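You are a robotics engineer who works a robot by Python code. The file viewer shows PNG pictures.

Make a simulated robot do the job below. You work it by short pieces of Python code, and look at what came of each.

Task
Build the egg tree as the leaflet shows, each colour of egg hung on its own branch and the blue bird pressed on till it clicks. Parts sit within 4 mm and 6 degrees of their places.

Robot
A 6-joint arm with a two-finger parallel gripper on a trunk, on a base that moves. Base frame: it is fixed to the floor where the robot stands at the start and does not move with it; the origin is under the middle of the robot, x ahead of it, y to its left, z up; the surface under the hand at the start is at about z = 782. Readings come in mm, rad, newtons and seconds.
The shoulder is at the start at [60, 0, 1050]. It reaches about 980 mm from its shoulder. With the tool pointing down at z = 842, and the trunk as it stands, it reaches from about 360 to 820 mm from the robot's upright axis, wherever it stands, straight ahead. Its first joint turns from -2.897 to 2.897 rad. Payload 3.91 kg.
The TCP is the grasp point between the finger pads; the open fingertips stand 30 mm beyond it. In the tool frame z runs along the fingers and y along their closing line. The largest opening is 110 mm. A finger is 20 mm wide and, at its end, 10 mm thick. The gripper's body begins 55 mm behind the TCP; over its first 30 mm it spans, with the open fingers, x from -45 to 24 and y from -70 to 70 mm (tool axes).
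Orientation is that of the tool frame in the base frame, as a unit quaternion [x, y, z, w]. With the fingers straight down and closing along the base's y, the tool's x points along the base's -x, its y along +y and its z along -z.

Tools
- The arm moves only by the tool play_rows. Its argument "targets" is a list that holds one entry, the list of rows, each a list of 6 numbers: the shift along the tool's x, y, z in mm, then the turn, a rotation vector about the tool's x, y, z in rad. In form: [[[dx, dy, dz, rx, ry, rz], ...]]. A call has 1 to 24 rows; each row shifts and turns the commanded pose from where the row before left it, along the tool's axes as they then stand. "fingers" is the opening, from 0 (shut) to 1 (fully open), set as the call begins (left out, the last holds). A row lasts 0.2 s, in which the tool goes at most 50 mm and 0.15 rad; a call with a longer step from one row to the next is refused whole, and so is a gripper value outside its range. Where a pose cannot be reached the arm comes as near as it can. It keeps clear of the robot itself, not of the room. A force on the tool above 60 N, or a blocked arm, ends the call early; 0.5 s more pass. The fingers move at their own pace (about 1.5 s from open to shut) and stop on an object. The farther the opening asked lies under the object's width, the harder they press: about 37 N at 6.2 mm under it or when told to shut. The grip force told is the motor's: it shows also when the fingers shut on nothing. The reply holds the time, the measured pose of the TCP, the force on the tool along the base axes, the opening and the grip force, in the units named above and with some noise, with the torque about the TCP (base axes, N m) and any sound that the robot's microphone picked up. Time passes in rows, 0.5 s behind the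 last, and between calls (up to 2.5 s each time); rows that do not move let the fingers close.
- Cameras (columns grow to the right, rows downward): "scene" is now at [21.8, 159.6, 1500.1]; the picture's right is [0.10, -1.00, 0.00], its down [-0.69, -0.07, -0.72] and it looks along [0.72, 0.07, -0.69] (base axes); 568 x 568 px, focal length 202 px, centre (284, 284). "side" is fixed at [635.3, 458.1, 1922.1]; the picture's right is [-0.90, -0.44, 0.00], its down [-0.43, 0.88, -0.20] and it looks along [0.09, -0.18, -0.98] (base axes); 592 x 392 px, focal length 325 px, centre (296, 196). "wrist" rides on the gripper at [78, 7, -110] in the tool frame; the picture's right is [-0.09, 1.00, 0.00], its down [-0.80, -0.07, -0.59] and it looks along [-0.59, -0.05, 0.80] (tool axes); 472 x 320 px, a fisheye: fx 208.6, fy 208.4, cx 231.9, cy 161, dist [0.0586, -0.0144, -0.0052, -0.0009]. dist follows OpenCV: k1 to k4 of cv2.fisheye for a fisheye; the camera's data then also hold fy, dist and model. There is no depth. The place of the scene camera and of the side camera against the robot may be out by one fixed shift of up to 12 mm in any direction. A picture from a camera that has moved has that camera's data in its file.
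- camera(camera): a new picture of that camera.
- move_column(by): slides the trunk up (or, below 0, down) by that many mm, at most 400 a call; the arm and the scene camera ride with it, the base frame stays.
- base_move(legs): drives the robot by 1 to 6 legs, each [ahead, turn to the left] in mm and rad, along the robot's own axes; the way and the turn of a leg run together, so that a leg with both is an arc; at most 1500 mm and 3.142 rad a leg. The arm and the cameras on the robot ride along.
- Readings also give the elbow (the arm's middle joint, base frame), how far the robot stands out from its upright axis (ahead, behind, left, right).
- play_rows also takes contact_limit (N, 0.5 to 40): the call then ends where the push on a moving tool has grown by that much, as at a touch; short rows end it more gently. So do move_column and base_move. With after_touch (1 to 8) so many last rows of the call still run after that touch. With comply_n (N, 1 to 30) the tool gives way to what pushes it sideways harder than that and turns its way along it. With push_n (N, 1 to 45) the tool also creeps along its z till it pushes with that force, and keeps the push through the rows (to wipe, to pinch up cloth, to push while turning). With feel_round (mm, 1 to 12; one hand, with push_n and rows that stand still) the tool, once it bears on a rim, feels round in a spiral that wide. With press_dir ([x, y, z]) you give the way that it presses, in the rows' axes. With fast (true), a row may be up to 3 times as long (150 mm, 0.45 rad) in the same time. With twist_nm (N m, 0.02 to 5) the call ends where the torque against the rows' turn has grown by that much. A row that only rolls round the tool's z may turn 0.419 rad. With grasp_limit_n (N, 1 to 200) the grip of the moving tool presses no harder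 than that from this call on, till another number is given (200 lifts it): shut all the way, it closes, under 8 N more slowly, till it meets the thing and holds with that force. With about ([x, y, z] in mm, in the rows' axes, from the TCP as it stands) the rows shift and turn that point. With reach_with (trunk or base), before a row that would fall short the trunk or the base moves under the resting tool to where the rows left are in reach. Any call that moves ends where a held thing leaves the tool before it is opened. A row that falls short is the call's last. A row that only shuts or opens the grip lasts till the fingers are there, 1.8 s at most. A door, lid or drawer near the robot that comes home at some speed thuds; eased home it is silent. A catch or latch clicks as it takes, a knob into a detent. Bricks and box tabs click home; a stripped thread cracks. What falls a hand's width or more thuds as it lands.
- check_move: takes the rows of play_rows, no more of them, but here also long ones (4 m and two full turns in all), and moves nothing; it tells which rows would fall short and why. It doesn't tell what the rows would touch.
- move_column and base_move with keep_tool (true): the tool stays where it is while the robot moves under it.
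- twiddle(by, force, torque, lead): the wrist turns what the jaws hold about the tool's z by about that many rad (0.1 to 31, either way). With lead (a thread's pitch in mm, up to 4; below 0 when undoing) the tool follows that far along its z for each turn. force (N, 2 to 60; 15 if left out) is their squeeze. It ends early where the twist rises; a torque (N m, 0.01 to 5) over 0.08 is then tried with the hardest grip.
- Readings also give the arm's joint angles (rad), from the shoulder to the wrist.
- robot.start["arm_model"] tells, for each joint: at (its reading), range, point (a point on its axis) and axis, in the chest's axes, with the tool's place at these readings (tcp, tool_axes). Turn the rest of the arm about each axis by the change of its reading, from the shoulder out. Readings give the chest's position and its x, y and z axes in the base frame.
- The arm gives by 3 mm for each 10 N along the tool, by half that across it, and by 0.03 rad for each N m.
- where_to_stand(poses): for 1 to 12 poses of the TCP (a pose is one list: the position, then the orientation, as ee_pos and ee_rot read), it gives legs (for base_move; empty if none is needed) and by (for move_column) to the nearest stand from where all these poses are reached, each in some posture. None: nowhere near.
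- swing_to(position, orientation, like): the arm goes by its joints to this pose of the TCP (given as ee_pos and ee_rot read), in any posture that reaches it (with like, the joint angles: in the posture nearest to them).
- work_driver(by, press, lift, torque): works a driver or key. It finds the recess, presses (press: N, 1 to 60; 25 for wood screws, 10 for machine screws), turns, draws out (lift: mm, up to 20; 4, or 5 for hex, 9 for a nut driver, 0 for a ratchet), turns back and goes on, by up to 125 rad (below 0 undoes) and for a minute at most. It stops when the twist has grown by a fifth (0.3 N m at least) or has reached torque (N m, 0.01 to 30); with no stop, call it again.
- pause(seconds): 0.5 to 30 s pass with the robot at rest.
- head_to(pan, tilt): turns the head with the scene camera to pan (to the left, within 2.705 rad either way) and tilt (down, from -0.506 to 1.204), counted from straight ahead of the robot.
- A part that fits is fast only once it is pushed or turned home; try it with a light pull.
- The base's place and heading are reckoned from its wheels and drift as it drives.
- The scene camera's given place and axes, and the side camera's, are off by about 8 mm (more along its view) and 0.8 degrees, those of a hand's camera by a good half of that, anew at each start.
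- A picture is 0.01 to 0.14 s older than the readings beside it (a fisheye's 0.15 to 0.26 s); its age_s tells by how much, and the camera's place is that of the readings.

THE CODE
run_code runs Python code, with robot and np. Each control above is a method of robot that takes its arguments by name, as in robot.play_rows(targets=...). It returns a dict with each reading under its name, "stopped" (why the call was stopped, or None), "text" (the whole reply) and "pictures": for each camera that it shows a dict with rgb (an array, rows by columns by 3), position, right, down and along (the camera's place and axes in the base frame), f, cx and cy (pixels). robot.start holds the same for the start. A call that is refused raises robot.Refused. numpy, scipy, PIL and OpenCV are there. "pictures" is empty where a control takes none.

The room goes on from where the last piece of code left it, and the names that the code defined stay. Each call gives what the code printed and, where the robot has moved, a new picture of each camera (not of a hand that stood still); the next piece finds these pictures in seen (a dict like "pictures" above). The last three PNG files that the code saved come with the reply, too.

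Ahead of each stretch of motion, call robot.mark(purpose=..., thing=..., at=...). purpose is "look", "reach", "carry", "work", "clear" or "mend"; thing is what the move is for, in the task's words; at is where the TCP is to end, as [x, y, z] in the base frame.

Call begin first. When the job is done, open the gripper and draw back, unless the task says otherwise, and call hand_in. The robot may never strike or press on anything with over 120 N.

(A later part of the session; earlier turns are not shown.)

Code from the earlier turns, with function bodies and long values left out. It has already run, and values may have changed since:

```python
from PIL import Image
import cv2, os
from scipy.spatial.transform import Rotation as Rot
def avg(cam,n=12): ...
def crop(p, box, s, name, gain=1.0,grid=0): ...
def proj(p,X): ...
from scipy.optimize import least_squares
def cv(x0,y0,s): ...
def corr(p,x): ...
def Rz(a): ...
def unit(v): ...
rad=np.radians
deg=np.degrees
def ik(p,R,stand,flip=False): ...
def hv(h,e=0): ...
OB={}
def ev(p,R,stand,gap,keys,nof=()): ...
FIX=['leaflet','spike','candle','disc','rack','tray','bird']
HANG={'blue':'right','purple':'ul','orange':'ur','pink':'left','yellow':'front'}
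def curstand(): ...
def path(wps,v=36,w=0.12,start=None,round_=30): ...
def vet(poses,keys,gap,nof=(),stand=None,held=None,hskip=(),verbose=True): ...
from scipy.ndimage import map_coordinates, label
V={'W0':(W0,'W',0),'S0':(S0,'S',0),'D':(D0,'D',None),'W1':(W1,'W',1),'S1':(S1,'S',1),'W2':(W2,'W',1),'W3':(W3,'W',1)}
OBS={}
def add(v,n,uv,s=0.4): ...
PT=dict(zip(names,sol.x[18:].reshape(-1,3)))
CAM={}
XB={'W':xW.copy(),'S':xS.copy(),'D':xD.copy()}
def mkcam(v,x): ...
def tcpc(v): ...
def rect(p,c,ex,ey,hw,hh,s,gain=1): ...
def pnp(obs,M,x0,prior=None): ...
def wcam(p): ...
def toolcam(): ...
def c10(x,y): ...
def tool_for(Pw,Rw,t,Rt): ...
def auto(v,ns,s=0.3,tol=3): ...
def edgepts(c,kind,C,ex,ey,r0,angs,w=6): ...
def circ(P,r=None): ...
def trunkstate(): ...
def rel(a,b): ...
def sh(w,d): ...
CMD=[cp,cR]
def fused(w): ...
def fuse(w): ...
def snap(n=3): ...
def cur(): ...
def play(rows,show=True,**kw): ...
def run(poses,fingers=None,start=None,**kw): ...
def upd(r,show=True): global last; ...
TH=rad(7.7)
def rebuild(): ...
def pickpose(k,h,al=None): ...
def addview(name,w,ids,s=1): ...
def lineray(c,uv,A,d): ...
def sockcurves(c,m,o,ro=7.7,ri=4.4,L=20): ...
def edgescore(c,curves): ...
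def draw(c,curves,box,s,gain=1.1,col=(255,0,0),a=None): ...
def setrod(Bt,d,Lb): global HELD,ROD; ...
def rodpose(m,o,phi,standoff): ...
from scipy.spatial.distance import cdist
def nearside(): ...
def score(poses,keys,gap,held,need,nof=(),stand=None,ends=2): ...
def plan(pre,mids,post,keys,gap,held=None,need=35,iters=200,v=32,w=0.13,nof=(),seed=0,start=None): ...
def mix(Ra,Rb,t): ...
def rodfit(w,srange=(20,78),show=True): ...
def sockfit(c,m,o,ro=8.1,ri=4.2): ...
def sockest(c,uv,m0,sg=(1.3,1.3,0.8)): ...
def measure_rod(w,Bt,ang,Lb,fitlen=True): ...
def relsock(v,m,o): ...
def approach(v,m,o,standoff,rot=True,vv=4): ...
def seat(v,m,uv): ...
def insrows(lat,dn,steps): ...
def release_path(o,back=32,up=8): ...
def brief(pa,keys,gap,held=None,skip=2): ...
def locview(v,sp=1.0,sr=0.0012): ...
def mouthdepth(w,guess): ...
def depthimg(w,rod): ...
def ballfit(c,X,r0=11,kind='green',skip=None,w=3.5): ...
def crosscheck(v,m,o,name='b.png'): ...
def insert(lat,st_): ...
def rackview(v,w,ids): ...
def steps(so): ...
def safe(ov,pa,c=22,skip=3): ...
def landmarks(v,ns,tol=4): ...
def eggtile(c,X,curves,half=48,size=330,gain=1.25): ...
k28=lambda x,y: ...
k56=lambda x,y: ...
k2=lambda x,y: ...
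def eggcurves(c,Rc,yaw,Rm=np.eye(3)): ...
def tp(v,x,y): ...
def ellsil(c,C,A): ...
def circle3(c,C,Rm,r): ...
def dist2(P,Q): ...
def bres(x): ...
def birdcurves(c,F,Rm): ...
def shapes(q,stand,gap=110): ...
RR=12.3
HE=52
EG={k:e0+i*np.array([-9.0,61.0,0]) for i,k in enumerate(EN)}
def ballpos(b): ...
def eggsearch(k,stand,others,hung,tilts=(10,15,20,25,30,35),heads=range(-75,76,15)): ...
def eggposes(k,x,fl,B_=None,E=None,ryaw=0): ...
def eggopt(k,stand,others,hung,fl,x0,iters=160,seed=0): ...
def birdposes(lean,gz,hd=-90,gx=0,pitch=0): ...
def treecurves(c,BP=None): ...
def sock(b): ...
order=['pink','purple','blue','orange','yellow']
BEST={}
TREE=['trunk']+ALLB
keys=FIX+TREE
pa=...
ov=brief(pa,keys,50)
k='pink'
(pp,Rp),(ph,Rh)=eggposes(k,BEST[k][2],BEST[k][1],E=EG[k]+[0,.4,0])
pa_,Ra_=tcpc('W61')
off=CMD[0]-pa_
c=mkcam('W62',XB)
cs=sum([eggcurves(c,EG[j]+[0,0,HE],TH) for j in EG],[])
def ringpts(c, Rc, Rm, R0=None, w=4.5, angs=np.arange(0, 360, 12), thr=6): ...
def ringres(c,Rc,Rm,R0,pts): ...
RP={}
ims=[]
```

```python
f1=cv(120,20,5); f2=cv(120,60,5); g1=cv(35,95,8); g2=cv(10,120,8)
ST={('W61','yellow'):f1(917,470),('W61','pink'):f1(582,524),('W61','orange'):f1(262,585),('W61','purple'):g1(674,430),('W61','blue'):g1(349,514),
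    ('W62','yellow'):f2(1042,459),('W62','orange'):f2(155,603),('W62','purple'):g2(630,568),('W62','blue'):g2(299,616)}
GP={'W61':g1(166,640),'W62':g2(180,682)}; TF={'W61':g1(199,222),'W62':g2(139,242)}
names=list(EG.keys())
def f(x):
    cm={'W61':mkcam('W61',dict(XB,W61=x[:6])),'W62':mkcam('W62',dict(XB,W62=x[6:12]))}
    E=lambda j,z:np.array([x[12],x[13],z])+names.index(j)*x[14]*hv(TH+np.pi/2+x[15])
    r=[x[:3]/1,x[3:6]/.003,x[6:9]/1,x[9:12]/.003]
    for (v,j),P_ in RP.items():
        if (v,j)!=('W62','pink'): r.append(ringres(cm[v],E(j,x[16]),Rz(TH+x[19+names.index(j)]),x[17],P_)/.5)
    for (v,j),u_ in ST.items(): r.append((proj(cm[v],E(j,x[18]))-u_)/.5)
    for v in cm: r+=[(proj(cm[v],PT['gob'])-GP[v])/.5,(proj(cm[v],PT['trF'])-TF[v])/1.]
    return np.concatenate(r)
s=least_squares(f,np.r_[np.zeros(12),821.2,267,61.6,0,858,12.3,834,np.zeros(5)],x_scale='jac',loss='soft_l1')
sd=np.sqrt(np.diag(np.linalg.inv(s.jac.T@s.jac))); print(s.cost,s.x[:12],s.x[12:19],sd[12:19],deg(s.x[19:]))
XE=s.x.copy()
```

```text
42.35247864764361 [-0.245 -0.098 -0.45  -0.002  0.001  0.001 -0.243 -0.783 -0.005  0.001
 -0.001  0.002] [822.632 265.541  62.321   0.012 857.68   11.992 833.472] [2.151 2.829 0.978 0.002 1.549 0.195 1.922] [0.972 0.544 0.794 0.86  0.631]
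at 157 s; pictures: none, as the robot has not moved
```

```python
RR=12.0; RYAW=rad(.8)
XB['W61']=XE[:6]; XB['W62']=XE[6:12]
for v in('W61','W62'): CAM[v]=mkcam(v,XB); add(v,'gob',GP[v],.5); add(v,'trF',TF[v],1.)
for (v,j),u_ in ST.items(): add(v,'st'+j,u_,.5)
for j in names: EG[j]=np.array([XE[12],XE[13],XE[16]-HE])+names.index(j)*XE[14]*hv(TH+np.pi/2+XE[15])
print(EG)
def tcam(p): c=dict(toolcam()); c['f64']=p['f64']; c['rgb']=p['rgb']; return c
def inhand(p,rc0,Rm0):
    c=tcam(p); P_=ringpts(c,rc0,Rm0,RR,w=6,angs=np.arange(200,345,8),thr=10); P_=P_[P_[:,1]<192-(P_[:,0]-220)*.06]; e0=rc0-HE*Rm0[:,2]
    def mk(x): Rm=Rot.from_rotvec(x[3:]).as_matrix()@Rm0; return e0+x[:3]+HE*Rm[:,2],Rm
    f=lambda x:np.r_[ringres(c,*mk(x),RR,P_)/.5,x[0]/.7,(e0[1]+x[1])/.3,x[2]/.7,x[3:]/[.03,.03,.02]]
    s=least_squares(f,np.zeros(6),x_scale='jac',loss='soft_l1'); rc,Rm=mk(s.x); print('inhand n',len(P_),'cost',round(s.cost,1),'shift',s.x[:3].round(1),deg(s.x[3:]).round(1),'ring',rc.round(1)); return rc,Rm
pa_,Ra_=tcpc('W62'); rc0=Ra_.T@(EG['pink']+[0,0,HE]-pa_); Rm0=Ra_.T@Rz(TH+RYAW); print(rc0,rc0-HE*Rm0[:,2])
IH=inhand(V['W62'][0],rc0,Rm0)
def heldegg(IH):
    rc,Rm=IH; t=np.linspace(0,2*np.pi,24,endpoint=False)[:,None]
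    return np.vstack([np.c_[rc+RR*(np.cos(t)*Rm[:,1]+np.sin(t)*Rm[:,2]),np.full(24,1.2)],np.r_[rc-HE*Rm[:,2],18.5],np.r_[rc-(HE-12)*Rm[:,2],15.5]])
def hangpose(k,s,dz=0,IH_=None,B_=None,Rh=None):
    b=HANG[k]; Rh=eggposes(k,BEST[k][2],BEST[k][1],ryaw=RYAW)[1][1] if Rh is None else Rh; B_=ballpos(b) if B_ is None else B_
    return B_+s*sock(b)[1]+[0,0,dz]-Rh@(IH_ or IH)[0],Rh
def viewof(p,R,X): return proj(toolcam(),(np.atleast_2d(X)-p)@R)
k='pink'; b=HANG[k]
for s_,dz in((55,0),(55,15),(52,25),(40,0),(12,0)):
    p_,R_=hangpose(k,s_,dz); print(s_,dz,p_.round(0),viewof(p_,R_,[ballpos(b),ballpos(b)+37.3*sock(b)[1],sock(b)[0],PT['dot']]).round(0).tolist(),ev(p_,R_,curstand(),36,keys),ik(p_,R_,curstand()).round(2))
print(R_, R_@IH[1])
```

```text
{'blue': array([822.632, 265.541, 805.68 ]), 'purple': array([813.547, 327.195, 805.68 ]), 'orange': array([804.461, 388.85 , 805.68 ]), 'pink': array([795.376, 450.505, 805.68 ]), 'yellow': array([786.291, 512.16 , 805.68 ])}
[-10.395   2.145 -25.632] [-0.04   0.055 25.284]
inhand n 15 cost 5.4 shift [-0.2 -0.1 -0.2] [ 0.1  1.1 -0.1] ring [-11.6   2.2 -25.6]
55 0 [675. 269. 949.] [[248.0, 209.0], [243.0, 203.0], [253.0, 214.0], [228.0, 176.0]] (17.4, 'Bleft/fl2', 0.55) [-0.57  0.76  1.82 -0.23  0.55  2.37]
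55 15 [675. 269. 964.] [[246.0, 195.0], [240.0, 187.0], [251.0, 203.0], [228.0, 170.0]] (17.4, 'Bleft/fl2', 0.58) [-0.57  0.73  1.82 -0.22  0.58  2.36]
52 25 [676. 266. 973.] [[244.0, 186.0], [238.0, 176.0], [250.0, 197.0], [227.0, 165.0]] (16.1, 'Bleft/fl2', 0.59) [-0.56  0.72  1.83 -0.21  0.59  2.35]
40 0 [677. 256. 942.] [[246.0, 207.0], [240.0, 200.0], [252.0, 213.0], [227.0, 173.0]] (12.0, 'Bleft/fl2', 0.52) [-0.55  0.77  1.84 -0.24  0.52  2.36]
12 0 [680. 232. 929.] [[242.0, 202.0], [232.0, 192.0], [250.0, 211.0], [223.0, 168.0]] (7.5, 'Bleft/fl2', 0.48) [-0.5   0.78  1.87 -0.26  0.48  2.34]
[[ 0.043  0.996  0.082]
 [ 0.996 -0.036 -0.088]
 [-0.084  0.086 -0.993]] [[ 0.083  0.995 -0.048]
 [-0.988  0.076 -0.134]
 [-0.129  0.059  0.99 ]]
at 157 s; pictures: none, as the robot has not moved
```

```python
def hclear(p,R,held,ks): H=p+held[:,:3]@R.T; return min((round(float((cdist(H,OB[k_][:,:3])-held[:,3:4]-OB[k_][None,:,3]).min()),1),k_) for k_ in ks)
HELD=heldegg(IH)
for s_,dz in((62,35),(65,42),(68,50)):
    p_,R_=hangpose(k,s_,dz); print(s_,dz,p_.round(0),viewof(p_,R_,[ballpos(b),ballpos(b)+37.3*sock(b)[1],sock(b)[0],PT['dot']]).round(0).tolist(),ev(p_,R_,curstand(),36,keys),hclear(p_,R_,HELD,TREE))
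pv,Rh=hangpose(k,66,44); p0,R0=CMD[0].copy(),CMD[1].copy()
keys=[x for x in FIX if x!='tray']+TREE
pa=plan([(p0+[0,0,22],R0),(p0+[0,0,95],R0)],[((770,385,1010),mix(R0,Rh,.35)),((715,320,1015),mix(R0,Rh,.9))],[(pv,Rh)],keys,36,held=HELD,need=30,v=26,w=.13)
pa=[(p0+[0,0,3],R0)]+pa
ks=keys+['e'+j for j in order[1:]]
ov=brief(pa,ks,36,held=HELD)
for x in ov: print(*x)
```

```text
62 35 [674. 275. 988.] [[244.0, 181.0], [238.0, 170.0], [249.0, 192.0], [228.0, 163.0]] (21.0, 'Bleft/fl', 0.63) (6.3, 'Bleft')
65 42 [674. 278. 996.] [[243.0, 177.0], [238.0, 166.0], [248.0, 188.0], [228.0, 161.0]] (22.7, 'Bleft/fl', 0.64) (8.7, 'Bleft')
68 50 [ 674.  280. 1006.] [[242.0, 172.0], [237.0, 161.0], [248.0, 184.0], [228.0, 159.0]] (24.6, 'leaflet/rail', 0.66) (13.6, 'Bleft')
plan score 98.2 199
n 21 max dq 0.15 min lim 0.65 clear [(13.3, 'eyellow/fl2'), (19.2, 'eyellow/fl'), (21.8, 'leaflet/rail')] held [(30.2, 'eorange'), (30.2, 'eyellow')]
0 [793. 450. 833.] [-0.68  1.31  0.99 -0.15  0.67  0.75] 0.01 0.75 (12.0, 'eorange/fr2') (24.0, 'eyellow')
1 [793. 450. 843.] [-0.68  1.29  1.   -0.14  0.67  0.75] 0.02 0.77 (12.3, 'eorange/fr2') (25.1, 'eyellow')
2 [793. 450. 869.] [-0.68  1.24  1.03 -0.14  0.69  0.74] 0.05 0.82 (13.3, 'eyellow/fl2') (30.2, 'eyellow')
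3 [792. 449. 894.] [-0.68  1.19  1.06 -0.14  0.71  0.74] 0.05 0.87 (19.2, 'eyellow/fl') (30.2, 'eorange')
4 [789. 444. 918.] [-0.68  1.13  1.11 -0.14  0.72  0.77] 0.06 0.93 (27.7, 'eorange/fr') (34.5, 'eorange')
5 [782. 436. 939.] [-0.68  1.07  1.17 -0.14  0.72  0.83] 0.07 0.99 (42.0, 'eorange/fr') (42.9, 'eorange')
6 [772. 422. 958.] [-0.67  1.01  1.26 -0.14  0.71  0.91] 0.09 1.05 (36.3, 'leaflet/cam') (54.4, 'eorange')
7 [760. 407. 975.] [-0.66  0.94  1.34 -0.14  0.7   1.01] 0.09 1.12 (29.7, 'leaflet/cam') (70.2, 'eorange')
8 [749. 392. 993.] [-0.66  0.87  1.42 -0.14  0.69  1.1 ] 0.09 1.15 (32.6, 'leaflet/cam') (89.6, 'eorange')
9 [ 738.  379. 1010.] [-0.65  0.82  1.48 -0.13  0.69  1.19] 0.09 1.08 (45.8, 'leaflet/cam') (109.8, 'eorange')
10 [ 730.  369. 1023.] [-0.64  0.77  1.52 -0.12  0.7   1.28] 0.09 1.04 (42.7, 'leaflet/rail') (97.1, 'leaflet')
11 [ 724.  362. 1034.] [-0.63  0.74  1.55 -0.09  0.72  1.37] 0.09 1.02 (42.6, 'leaflet/rail') (87.0, 'leaflet')
12 [ 721.  359. 1041.] [-0.62  0.73  1.55 -0.05  0.74  1.46] 0.09 1.01 (44.7, 'leaflet/rail') (80.4, 'leaflet')
13 [ 718.  356. 1047.] [-0.62  0.71  1.56 -0.02  0.76  1.55] 0.09 1.01 (49.3, 'leaflet/rail') (74.8, 'leaflet')
14 [ 715.  354. 1054.] [-0.61  0.7   1.57  0.02  0.77  1.64] 0.09 1.0 (49.7, 'leaflet/fr2') (69.7, 'leaflet')
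15 [ 710.  348. 1056.] [-0.6   0.68  1.59  0.04  0.77  1.74] 0.1 0.98 (44.5, 'leaflet/fr2') (63.9, 'leaflet')
16 [ 704.  338. 1051.] [-0.59  0.67  1.63  0.02  0.75  1.85] 0.11 0.94 (37.3, 'leaflet/fr2') (57.8, 'leaflet')
17 [ 697.  323. 1040.] [-0.59  0.66  1.68 -0.02  0.72  1.98] 0.13 0.89 (30.3, 'leaflet/fr2') (54.9, 'leaflet')
18 [ 688.  305. 1023.] [-0.59  0.67  1.73 -0.09  0.69  2.13] 0.15 0.83 (28.5, 'leaflet/rail') (46.6, 'Bleft')
19 [ 679.  287. 1007.] [-0.59  0.67  1.78 -0.16  0.66  2.28] 0.15 0.72 (21.8, 'leaflet/rail') (21.5, 'Bleft')
20 [674. 279. 999.] [-0.59  0.68  1.81 -0.2   0.65  2.35] 0.08 0.65 (23.5, 'Bleft/fl') (10.0, 'Bleft')
at 157 s; pictures: none, as the robot has not moved
```

```python
robot.mark(purpose='carry',thing='pink egg',at=[float(x) for x in hangpose(k,12)[0].round(0)])
r=run(pa+[pa[-1]],start=CMD)
def lookhang(i,k,box=(150,90,330,200)):
    v='W%d'%i; V[v]=(snap(6),'W',1); landmarks(v,['gob','v1','v2','v3','h1','h3','tbase']); locview(v,1,.003); c=CAM[v]
    a=draw(c,treecurves(c),box,7,1.3); a=draw(tcam(c),eggcurves(tcam(c),IH[0],0,IH[1]),box,7,col=(0,255,255),a=a); Image.fromarray(a).save('w.png')
    pa_,Ra_=tcpc(v); ims=[]
    for nm,t in(('scene','S'),('side','D')):
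        c2=corr(avg(nm,10),XB[t]); CAM[t+str(i)]=c2; rc=pa_+Ra_@IH[0]
        ims.append(np.vstack([eggtile(c2,(rc+ballpos(HANG[k]))/2-[0,0,30],cs_,90,560,1.1) for cs_ in([],treecurves(c2)+eggcurves(c2,rc,0,Ra_@IH[1]))]))
    Image.fromarray(np.hstack(ims)).save('sd.png'); print('cmd-actual',CMD[0]-pa_,deg(Rot.from_matrix(Ra_.T@CMD[1]).as_rotvec()))
lookhang(63,k)
```

```text
t 161.4 pos [672.4, 277.3, 999.6] F [-0.5, 0.5, -0.6] T [-0.02, 0.0, 0.03] gap 35.9 7.7 q [-0.586, 0.672, 0.0, 1.812, -0.197, 0.648, 2.353] chest [149.9, 0.1, 1183.0] stopped None {}
W63 gob [339.  119.6] [ 0.22 -0.8 ] 
W63 tbase [331.6 170.3] [ 0.71 -0.44] 
W63 corr [-0.084  0.509  0.242] [-0.818 -1.694  1.582] cost 1.2
cmd-actual [ 2.012  1.336 -0.821] [-0.123  0.112 -0.153]
at 161 s; pictures: scene, wrist, side, w.png, sd.png
```

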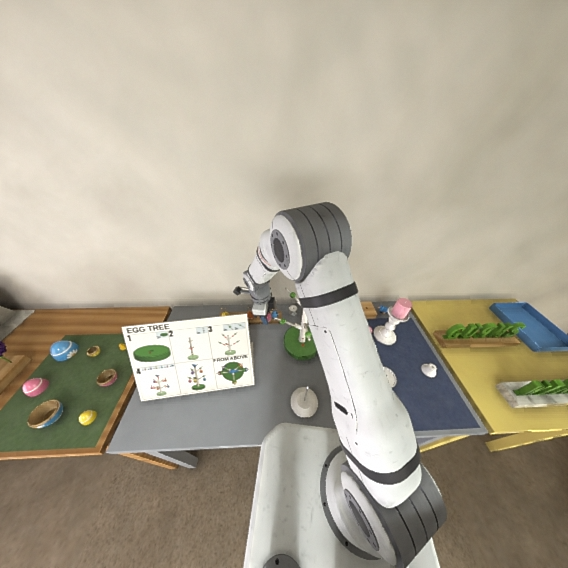

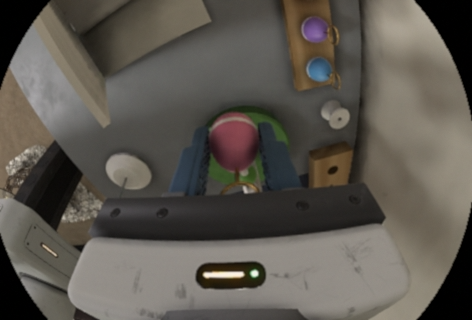

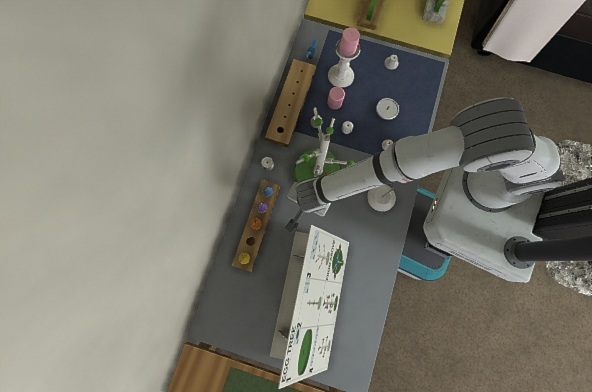

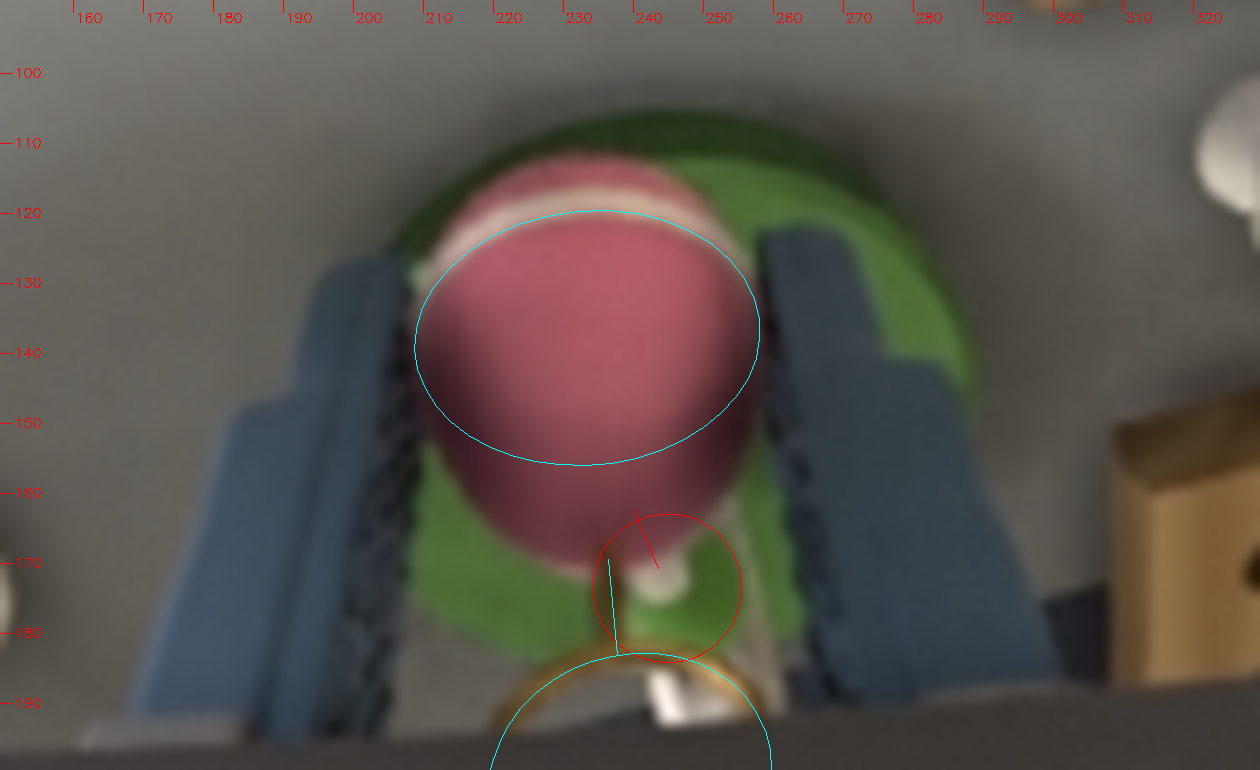

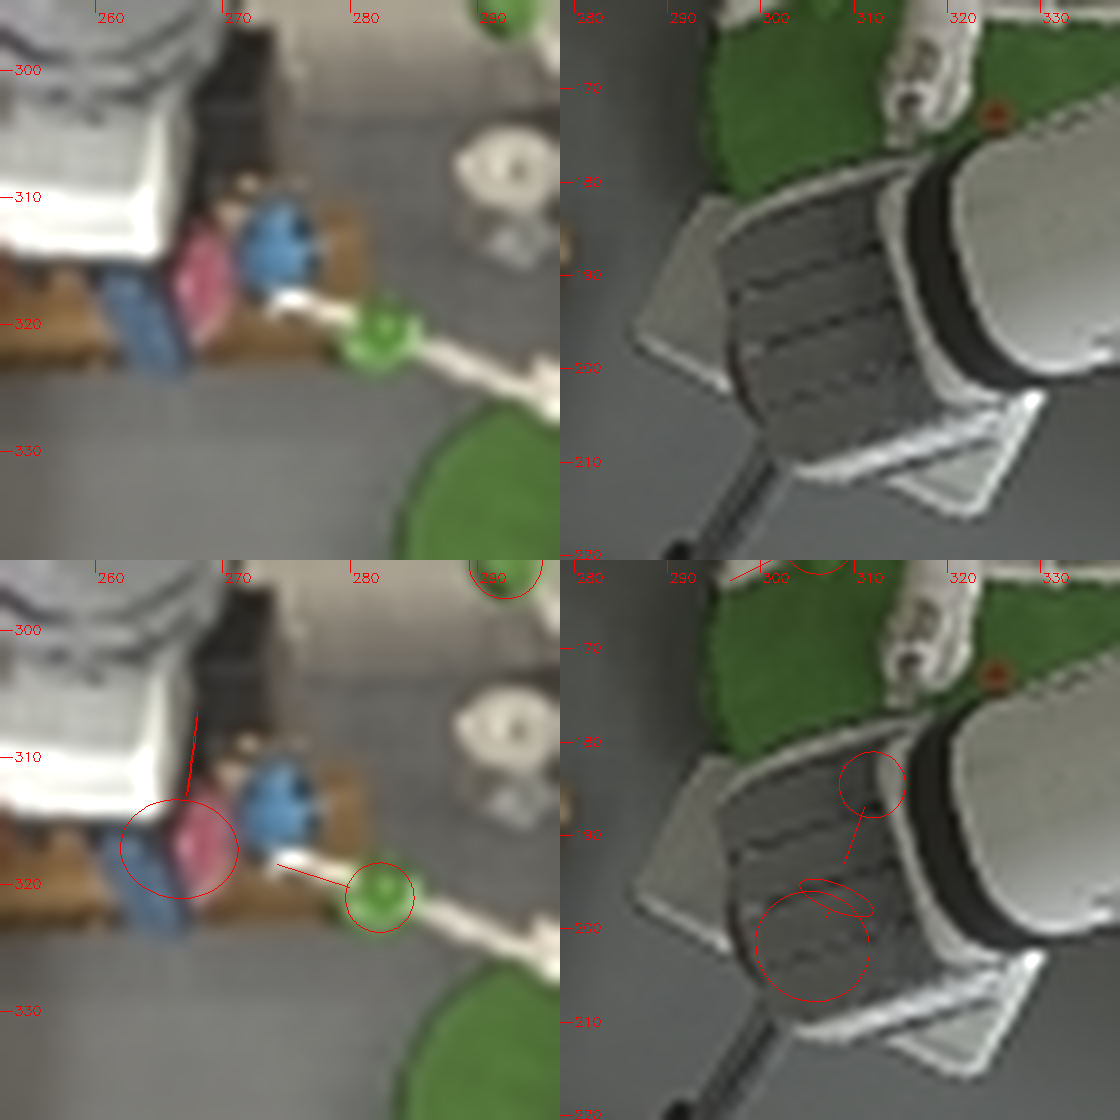

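```python
IH=inhand(V['W63'][0],IH[0]+[.8,0,0],IH[1]); HELD=heldegg(IH)
def threadpath(k,v,B_=None,Rh=None,frac=.7,out=10,up=2):
    b=HANG[k]; B_=ballpos(b) if B_ is None else B_; off=frac*(CMD[0]-tcpc(v)[0]); o_=sock(b)[1]; h_=unit(o_*[1,1,0])
    p1,Rh=hangpose(k,61,0,B_=B_,Rh=Rh); p2,_=hangpose(k,20,-.5,B_=B_,Rh=Rh); p3=B_+out*h_+[0,0,up]-Rh@IH[0]
    pa=path([(p1+off,Rh),(p2+off,Rh),(p3+off,Rh)],v=5,start=CMD,round_=8)
    ks=[x for x in FIX if x!='tray']+TREE+['H'+HANG[j] for j in HUNG]
    o=vet([(p-off,R) for p,R in pa],ks,36,held=HELD,verbose=False)
    print(len(pa),'hand',sorted(x[5] for x in o)[0],'held',[x[6][0] for x in o],'lim',min(x[4] for x in o),'dq',max(x[3] for x in o)); return pa
HUNG=[]
pa=threadpath(k,'W63')
r=run(pa+[pa[-1]],start=CMD,contact_limit=2.5)
lookhang(64,k)
```

```text
inhand n 16 cost 1.7 shift [-0.1 -0.  -0.1] [0.1 0.4 0. ] ring [-11.3   2.3 -25.6]
21 hand (6.9, 'Bleft/fl2') held [9.3, 8.6, 8.7, 9.2, 9.0, 9.6, 11.1, 13.2, 15.5, 15.6, 12.9, 9.8, 7.3, 6.5, 6.0, 5.5, 5.3, 5.0, 4.6, 3.5, 2.8] lim 0.63 dq 0.01
t 166.0 pos [681.2, 231.3, 923.9] F [0.7, -0.3, -0.9] T [0.01, -0.03, 0.01] gap 35.9 7.6 q [-0.503, 0.791, 0.0, 1.864, -0.258, 0.471, 2.342] chest [149.9, -0.1, 1183.1] stopped None {}
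W64 gob [364.5 119.4] [0.27 0.24] 
W64 tbase [349.4 181.2] [0.55 2.9 ] 
W64 corr [ 1.03  -0.126  1.801] [ 6.8   -1.529 -1.186] cost 19.7
cmd-actual [-0.146  0.664  1.965] [-0.168 -0.39  -0.   ]
at 166 s; pictures: scene, wrist, side, w.png, sd.png
```

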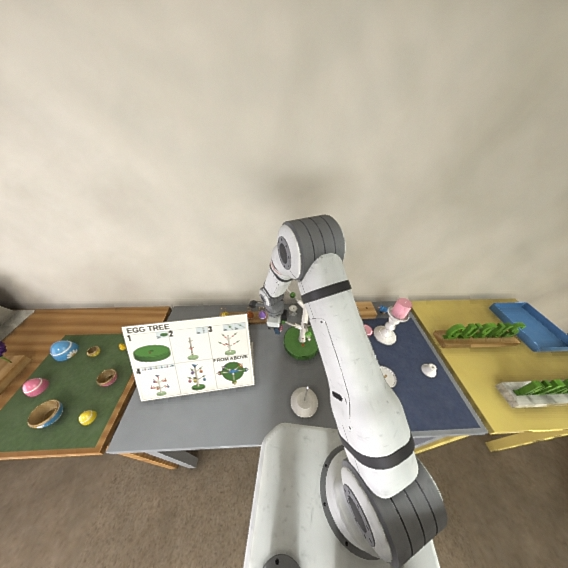

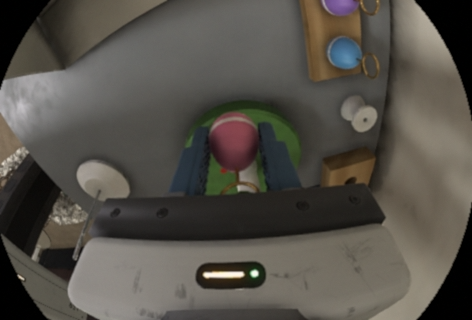

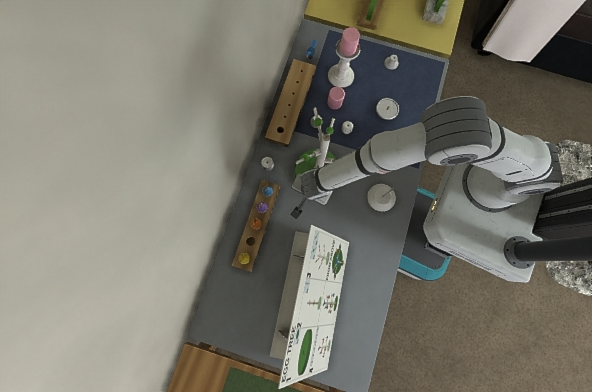

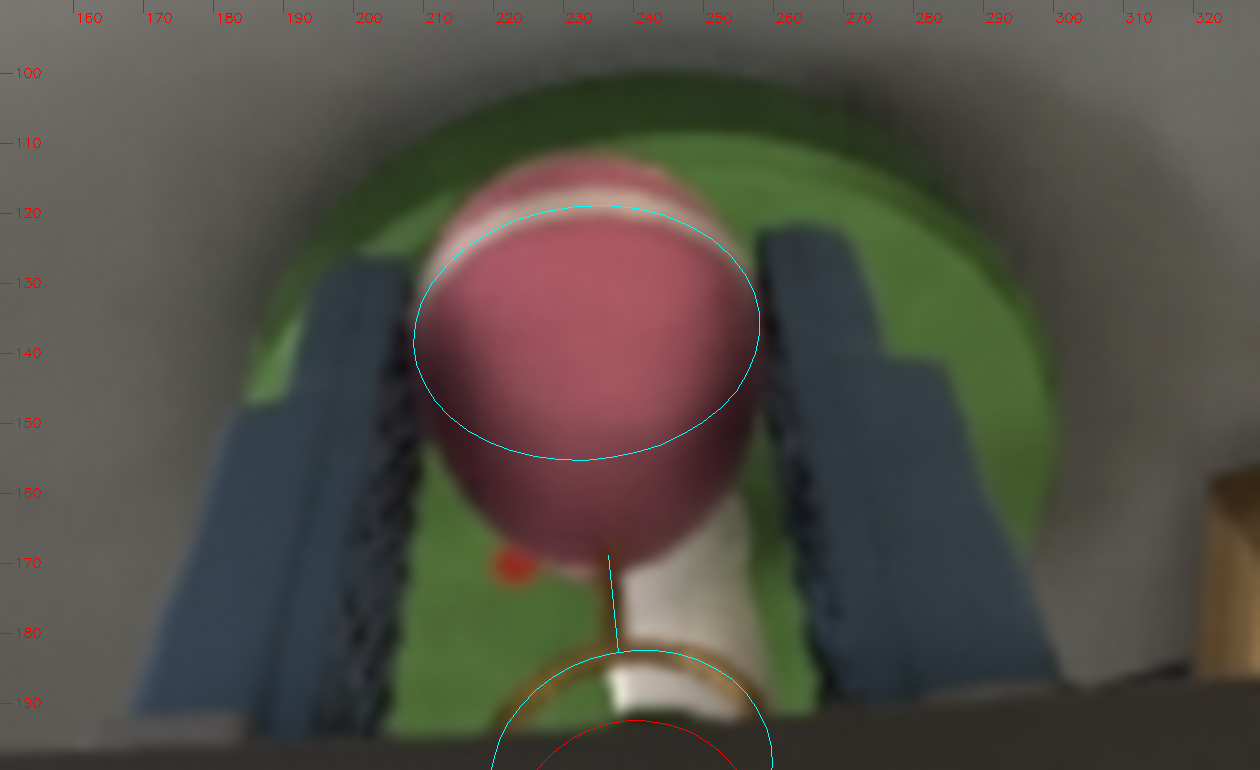

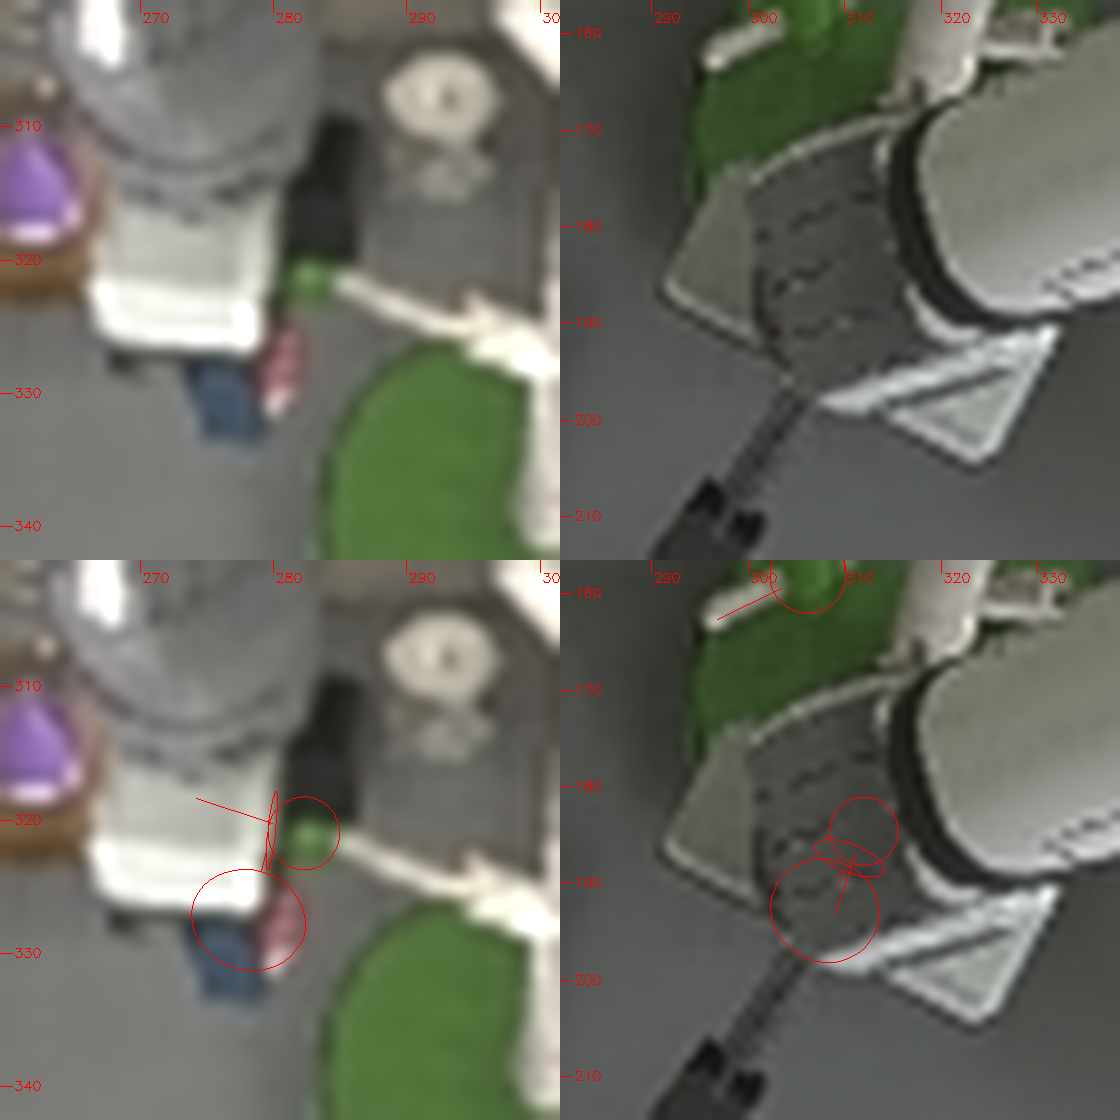

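```python
OBS['tbase'].pop('W64'); locview('W64',1,.003)
def release(k,d=52,up=6,gap=48):
    b=HANG[k]; pe=CMD[0]+d*sock(b)[1]+[0,0,up]
    robot.mark(purpose='clear',thing=k+' egg',at=[float(x) for x in pe.round(0)])
    pa=path([(pe,CMD[1])],v=14,start=CMD); ks=[x for x in FIX if x!='tray']+TREE+['H'+HANG[j] for j in HUNG]
    o=vet(pa,ks,gap,verbose=False); print([x[5] for x in o]); assert min(x[5][0] for x in o)>2
    here=(CMD[0].copy(),CMD[1].copy())
    return run([here]*3+pa,fingers=gap/110,start=CMD)
r=release(k); HUNG.append(k)
V['W65']=(snap(2),'W',1); CAM['W65']=mkcam('W65',XB)
crop(CAM['W65'],(150,90,330,200),7,'w.png',1.3); crop(avg('scene',4),(250,290,320,350),12,'s.png')
```

```text
W64 corr [-0.16  -0.165  0.079] [ 0.335 -0.492 -0.358] cost 0.1
[(10.8, 'Bleft/rail'), (19.1, 'Bleft/fl2'), (19.7, 'Bleft/fl2'), (22.0, 'leaflet/body'), (17.5, 'leaflet/body')]
t 168.6 pos [675.0, 277.0, 956.3] F [-0.3, -0.6, 1.1] T [0.0, 0.04, 0.04] gap 47.8 0.2 q [-0.581, 0.754, 0.0, 1.806, -0.22, 0.574, 2.375] chest [150.0, -0.0, 1183.0] stopped None {}
at 169 s; pictures: scene, wrist, side, w.png, s.png
```

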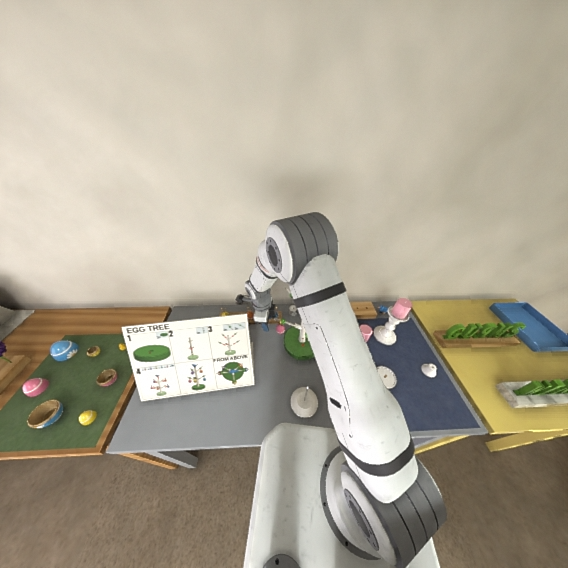

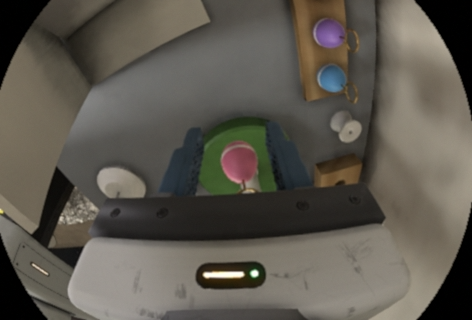

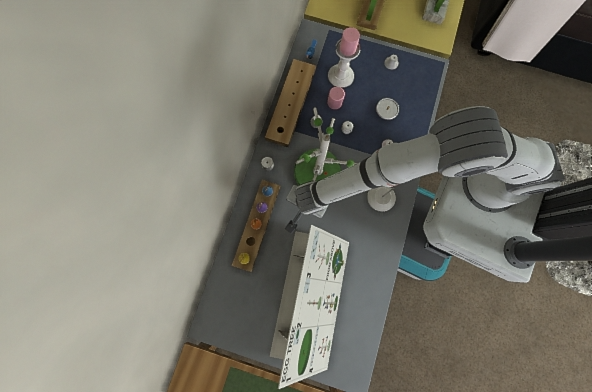

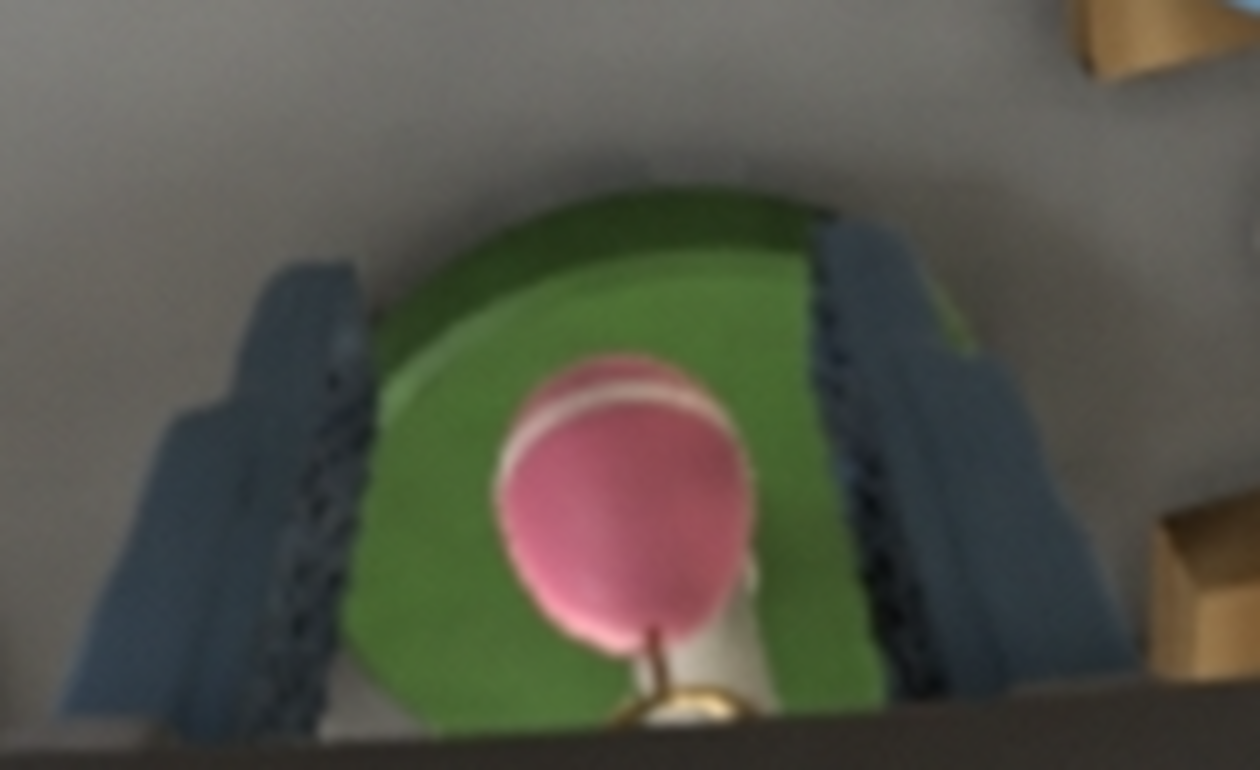

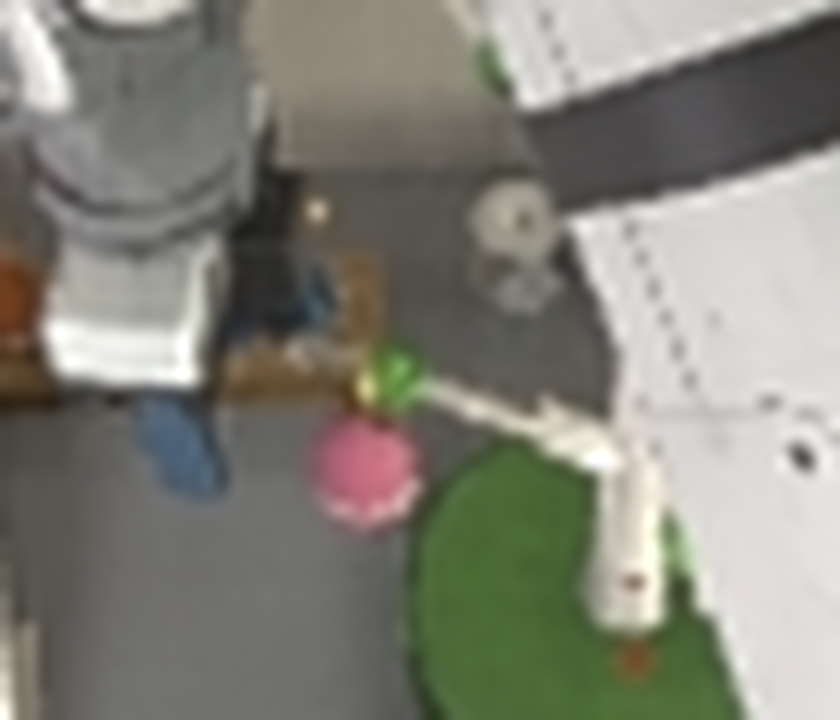

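```python
def prepare(k,mids,need=30,back=62,iters=150):
    global pp,Rp,keys
    i=order.index(k); BEST[k]=eggopt(k,curstand(),order[i+1:],order[:i],BEST[k][1],BEST[k][2],iters=iters); print(BEST[k])
    (pp,Rp),_=eggposes(k,BEST[k][2],BEST[k][1])
    keys=FIX+TREE+['H'+HANG[j] for j in HUNG]+['e'+j for j in order[i+1:]]
    pa=plan([],[(p,mix(CMD[1],Rp,t)) for p,t in mids],[(pp-(back+35)*Rp[:,2],Rp),(pp-back*Rp[:,2],Rp)],keys,48,need=need,v=28)
    ov=brief(pa,keys+['e'+k],48,skip=0)
    for x in ov: print(*x)
    return pa,ov
k='purple'
pa,ov=prepare(k,[((735,310,970),.3)])
```

```text
(np.float64(24.1), 180, array([  1. ,  20.3,   0.7,  -1.2, -11. ,  -1.8]), ((42.0, '_pick/fore', 0.29), (35.3, '_hang/rail', 0.94), 6.5, 7.1))
plan score 135.2 199
n 17 max dq 0.17 min lim 0.71 clear [(7.3, 'epurple/fl'), (8.4, 'epurple/fl'), (8.5, 'epurple/fl')] held None
0 [686. 279. 952.] [-0.57  0.78  1.76 -0.2   0.6   2.29] 0.09 0.71 (17.8, 'leaflet/body') None
1 [708. 283. 945.] [-0.56  0.84  1.66 -0.17  0.67  2.12] 0.17 0.88 (21.8, 'leaflet/body') None
2 [729. 287. 938.] [-0.54  0.9   1.55 -0.16  0.74  1.97] 0.15 1.02 (25.3, 'Bleft/rail') None
3 [751. 291. 931.] [-0.53  0.96  1.43 -0.15  0.82  1.82] 0.15 1.1 (27.5, 'Bleft/rail') None
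4 [772. 295. 924.] [-0.52  1.03  1.31 -0.15  0.91  1.68] 0.14 1.03 (25.2, 'epurple/fl') None
5 [790. 299. 918.] [-0.51  1.09  1.2  -0.15  0.97  1.55] 0.13 0.97 (11.7, 'epurple/fl') None
6 [801. 302. 914.] [-0.52  1.12  1.15 -0.17  0.99  1.44] 0.11 0.94 (8.4, 'epurple/fl') None
7 [803. 305. 913.] [-0.52  1.11  1.17 -0.2   0.95  1.35] 0.09 0.95 (7.3, 'epurple/fl') None
8 [799. 307. 914.] [-0.54  1.08  1.24 -0.24  0.87  1.28] 0.08 0.98 (8.5, 'epurple/fl') None
9 [795. 310. 915.] [-0.55  1.05  1.3  -0.28  0.78  1.21] 0.09 1.01 (11.4, 'epurple/fl') None
10 [791. 312. 916.] [-0.55  1.02  1.37 -0.32  0.69  1.14] 0.09 1.04 (14.5, 'epurple/fl') None
11 [787. 315. 917.] [-0.56  0.99  1.43 -0.36  0.6   1.08] 0.09 1.07 (18.0, 'epurple/fl') None
12 [783. 317. 918.] [-0.57  0.97  1.49 -0.4   0.52  1.01] 0.09 1.07 (21.1, 'leaflet/cam') None
13 [779. 320. 918.] [-0.57  0.95  1.54 -0.44  0.43  0.95] 0.08 1.02 (17.2, 'leaflet/cam') None
14 [779. 322. 912.] [-0.57  0.95  1.57 -0.47  0.37  0.9 ] 0.07 1.0 (18.5, 'leaflet/cam') None
15 [781. 324. 900.] [-0.56  0.97  1.57 -0.51  0.31  0.87] 0.05 1.0 (18.9, 'epurple/fl') None
16 [786. 324. 888.] [-0.56  1.    1.54 -0.51  0.31  0.88] 0.03 1.02 (12.1, 'epurple/fl') None
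at 169 s; pictures: none, as the robot has not moved
```

```python
def reachpath(k,mids,need=26,h=66,iters=150,hx=(0,0)):
    pa=plan([],[(p,mix(CMD[1],Rp,t)) for p,t in mids],[(pp+[hx[0],hx[1],h],Rp)],keys+['e'+k],48,need=need,v=28,iters=iters)
    ov=brief(pa,keys+['e'+k],48,skip=0)
    for x in ov: print(*x)
    return pa,ov
pa,ov=reachpath(k,[((745,295,960),.25),((797,322,932),.85)])
```

```text
plan score 77.3 149
n 17 max dq 0.18 min lim 0.71 clear [(10.1, 'epurple/fl'), (17.6, 'epurple/fl'), (18.8, 'leaflet/body')] held None
0 [688. 280. 956.] [-0.57  0.77  1.77 -0.2   0.57  2.29] 0.09 0.71 (18.8, 'leaflet/body') None
1 [712. 286. 956.] [-0.55  0.8   1.7  -0.16  0.58  2.1 ] 0.18 0.86 (23.1, 'Bleft/fr2') None
2 [736. 292. 957.] [-0.53  0.83  1.63 -0.11  0.6   1.92] 0.18 0.94 (31.1, 'Bleft/fr2') None
3 [753. 297. 957.] [-0.52  0.86  1.57 -0.08  0.61  1.76] 0.16 0.99 (36.9, 'Bleft/rail') None
4 [765. 301. 957.] [-0.51  0.88  1.53 -0.07  0.62  1.62] 0.13 1.03 (43.1, 'Bleft/rail') None
5 [770. 304. 957.] [-0.51  0.89  1.51 -0.09  0.62  1.51] 0.11 1.05 (40.9, 'Bul/body') None
6 [773. 307. 956.] [-0.52  0.89  1.5  -0.11  0.62  1.41] 0.1 1.06 (37.5, 'Bul/body') None
7 [776. 310. 955.] [-0.52  0.9   1.49 -0.13  0.61  1.31] 0.1 1.07 (36.7, 'Bul/body') None
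8 [780. 313. 954.] [-0.53  0.9   1.49 -0.15  0.6   1.21] 0.1 1.08 (38.9, 'Bul/body') None
9 [783. 316. 953.] [-0.53  0.91  1.48 -0.17  0.59  1.1 ] 0.11 1.09 (33.9, 'leaflet/cam') None
10 [786. 318. 953.] [-0.54  0.91  1.47 -0.19  0.58  0.99] 0.11 1.09 (28.9, 'leaflet/cam') None
11 [789. 321. 952.] [-0.54  0.92  1.47 -0.2   0.57  0.88] 0.11 1.1 (28.5, 'leaflet/cam') None
12 [792. 324. 951.] [-0.54  0.92  1.46 -0.21  0.55  0.76] 0.11 1.1 (29.5, 'leaflet/cam') None
13 [796. 326. 945.] [-0.54  0.94  1.46 -0.23  0.52  0.69] 0.08 1.1 (27.5, 'leaflet/cam') None
14 [800. 327. 931.] [-0.54  0.96  1.46 -0.27  0.47  0.66] 0.05 1.1 (27.7, 'leaflet/cam') None
15 [805. 327. 909.] [-0.54  1.    1.47 -0.36  0.4   0.71] 0.08 1.06 (17.6, 'epurple/fl') None
16 [807. 327. 896.] [-0.54  1.02  1.47 -0.43  0.36  0.77] 0.07 1.04 (10.1, 'epurple/fl') None
at 169 s; pictures: none, as the robot has not moved
```

```python
def lookpick(i,k):
    v='W%d'%i; V[v]=(snap(6),'W',1); c=mkcam(v,XB); left=order[order.index(k):]
    ob=[(j,ringpts(c,EG[j]+[0,0,HE],Rz(TH+RYAW),RR,thr=10)) for j in left]; ob=[(j,P_) for j,P_ in ob if len(P_)>6]
    def f(x):
        c=mkcam(v,dict(XB,**{v:x})); return np.concatenate([ringres(c,EG[j]+[0,0,HE],Rz(TH+RYAW),RR,P_)/.7 for j,P_ in ob]+[x[:3]/1.2,x[3:]/.003])
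    s=least_squares(f,np.zeros(6),x_scale='jac',loss='soft_l1'); XB[v]=s.x; c=CAM[v]=mkcam(v,XB); print([(j,len(P_)) for j,P_ in ob],s.x[:3],s.x[3:]*1e3,s.cost)
    Image.fromarray(draw(c,sum([eggcurves(c,EG[j]+[0,0,HE],TH+RYAW) for j in left],[]),(120,30,360,200),5,1.2)).save('w.png')
    pa_,Ra_=tcpc(v); print('cmd-actual',CMD[0]-pa_,deg(Rot.from_matrix(Ra_.T@CMD[1]).as_rotvec()))
robot.mark(purpose='reach',thing='purple egg',at=[float(x) for x in pp.round(0)])
r=run(pa+[pa[-1]],start=CMD)
lookpick(66,k)
```

```text
t 172.3 pos [805.9, 325.1, 897.2] F [0.8, 0.5, -0.6] T [0.0, -0.01, 0.0] gap 47.8 0.0 q [-0.541, 1.016, 0.0, 1.475, -0.419, 0.353, 0.763] chest [150.0, -0.0, 1183.1] stopped None {}
[('purple', 30), ('blue', 30), ('orange', 30), ('yellow', 30)] [ 0.02   1.432 -3.869] [-1.197 -2.753 -0.907] 11.039606002465039
cmd-actual [ 3.04   1.838 -5.294] [0.016 0.061 0.041]
at 172 s; pictures: scene, wrist, side, w.png
```

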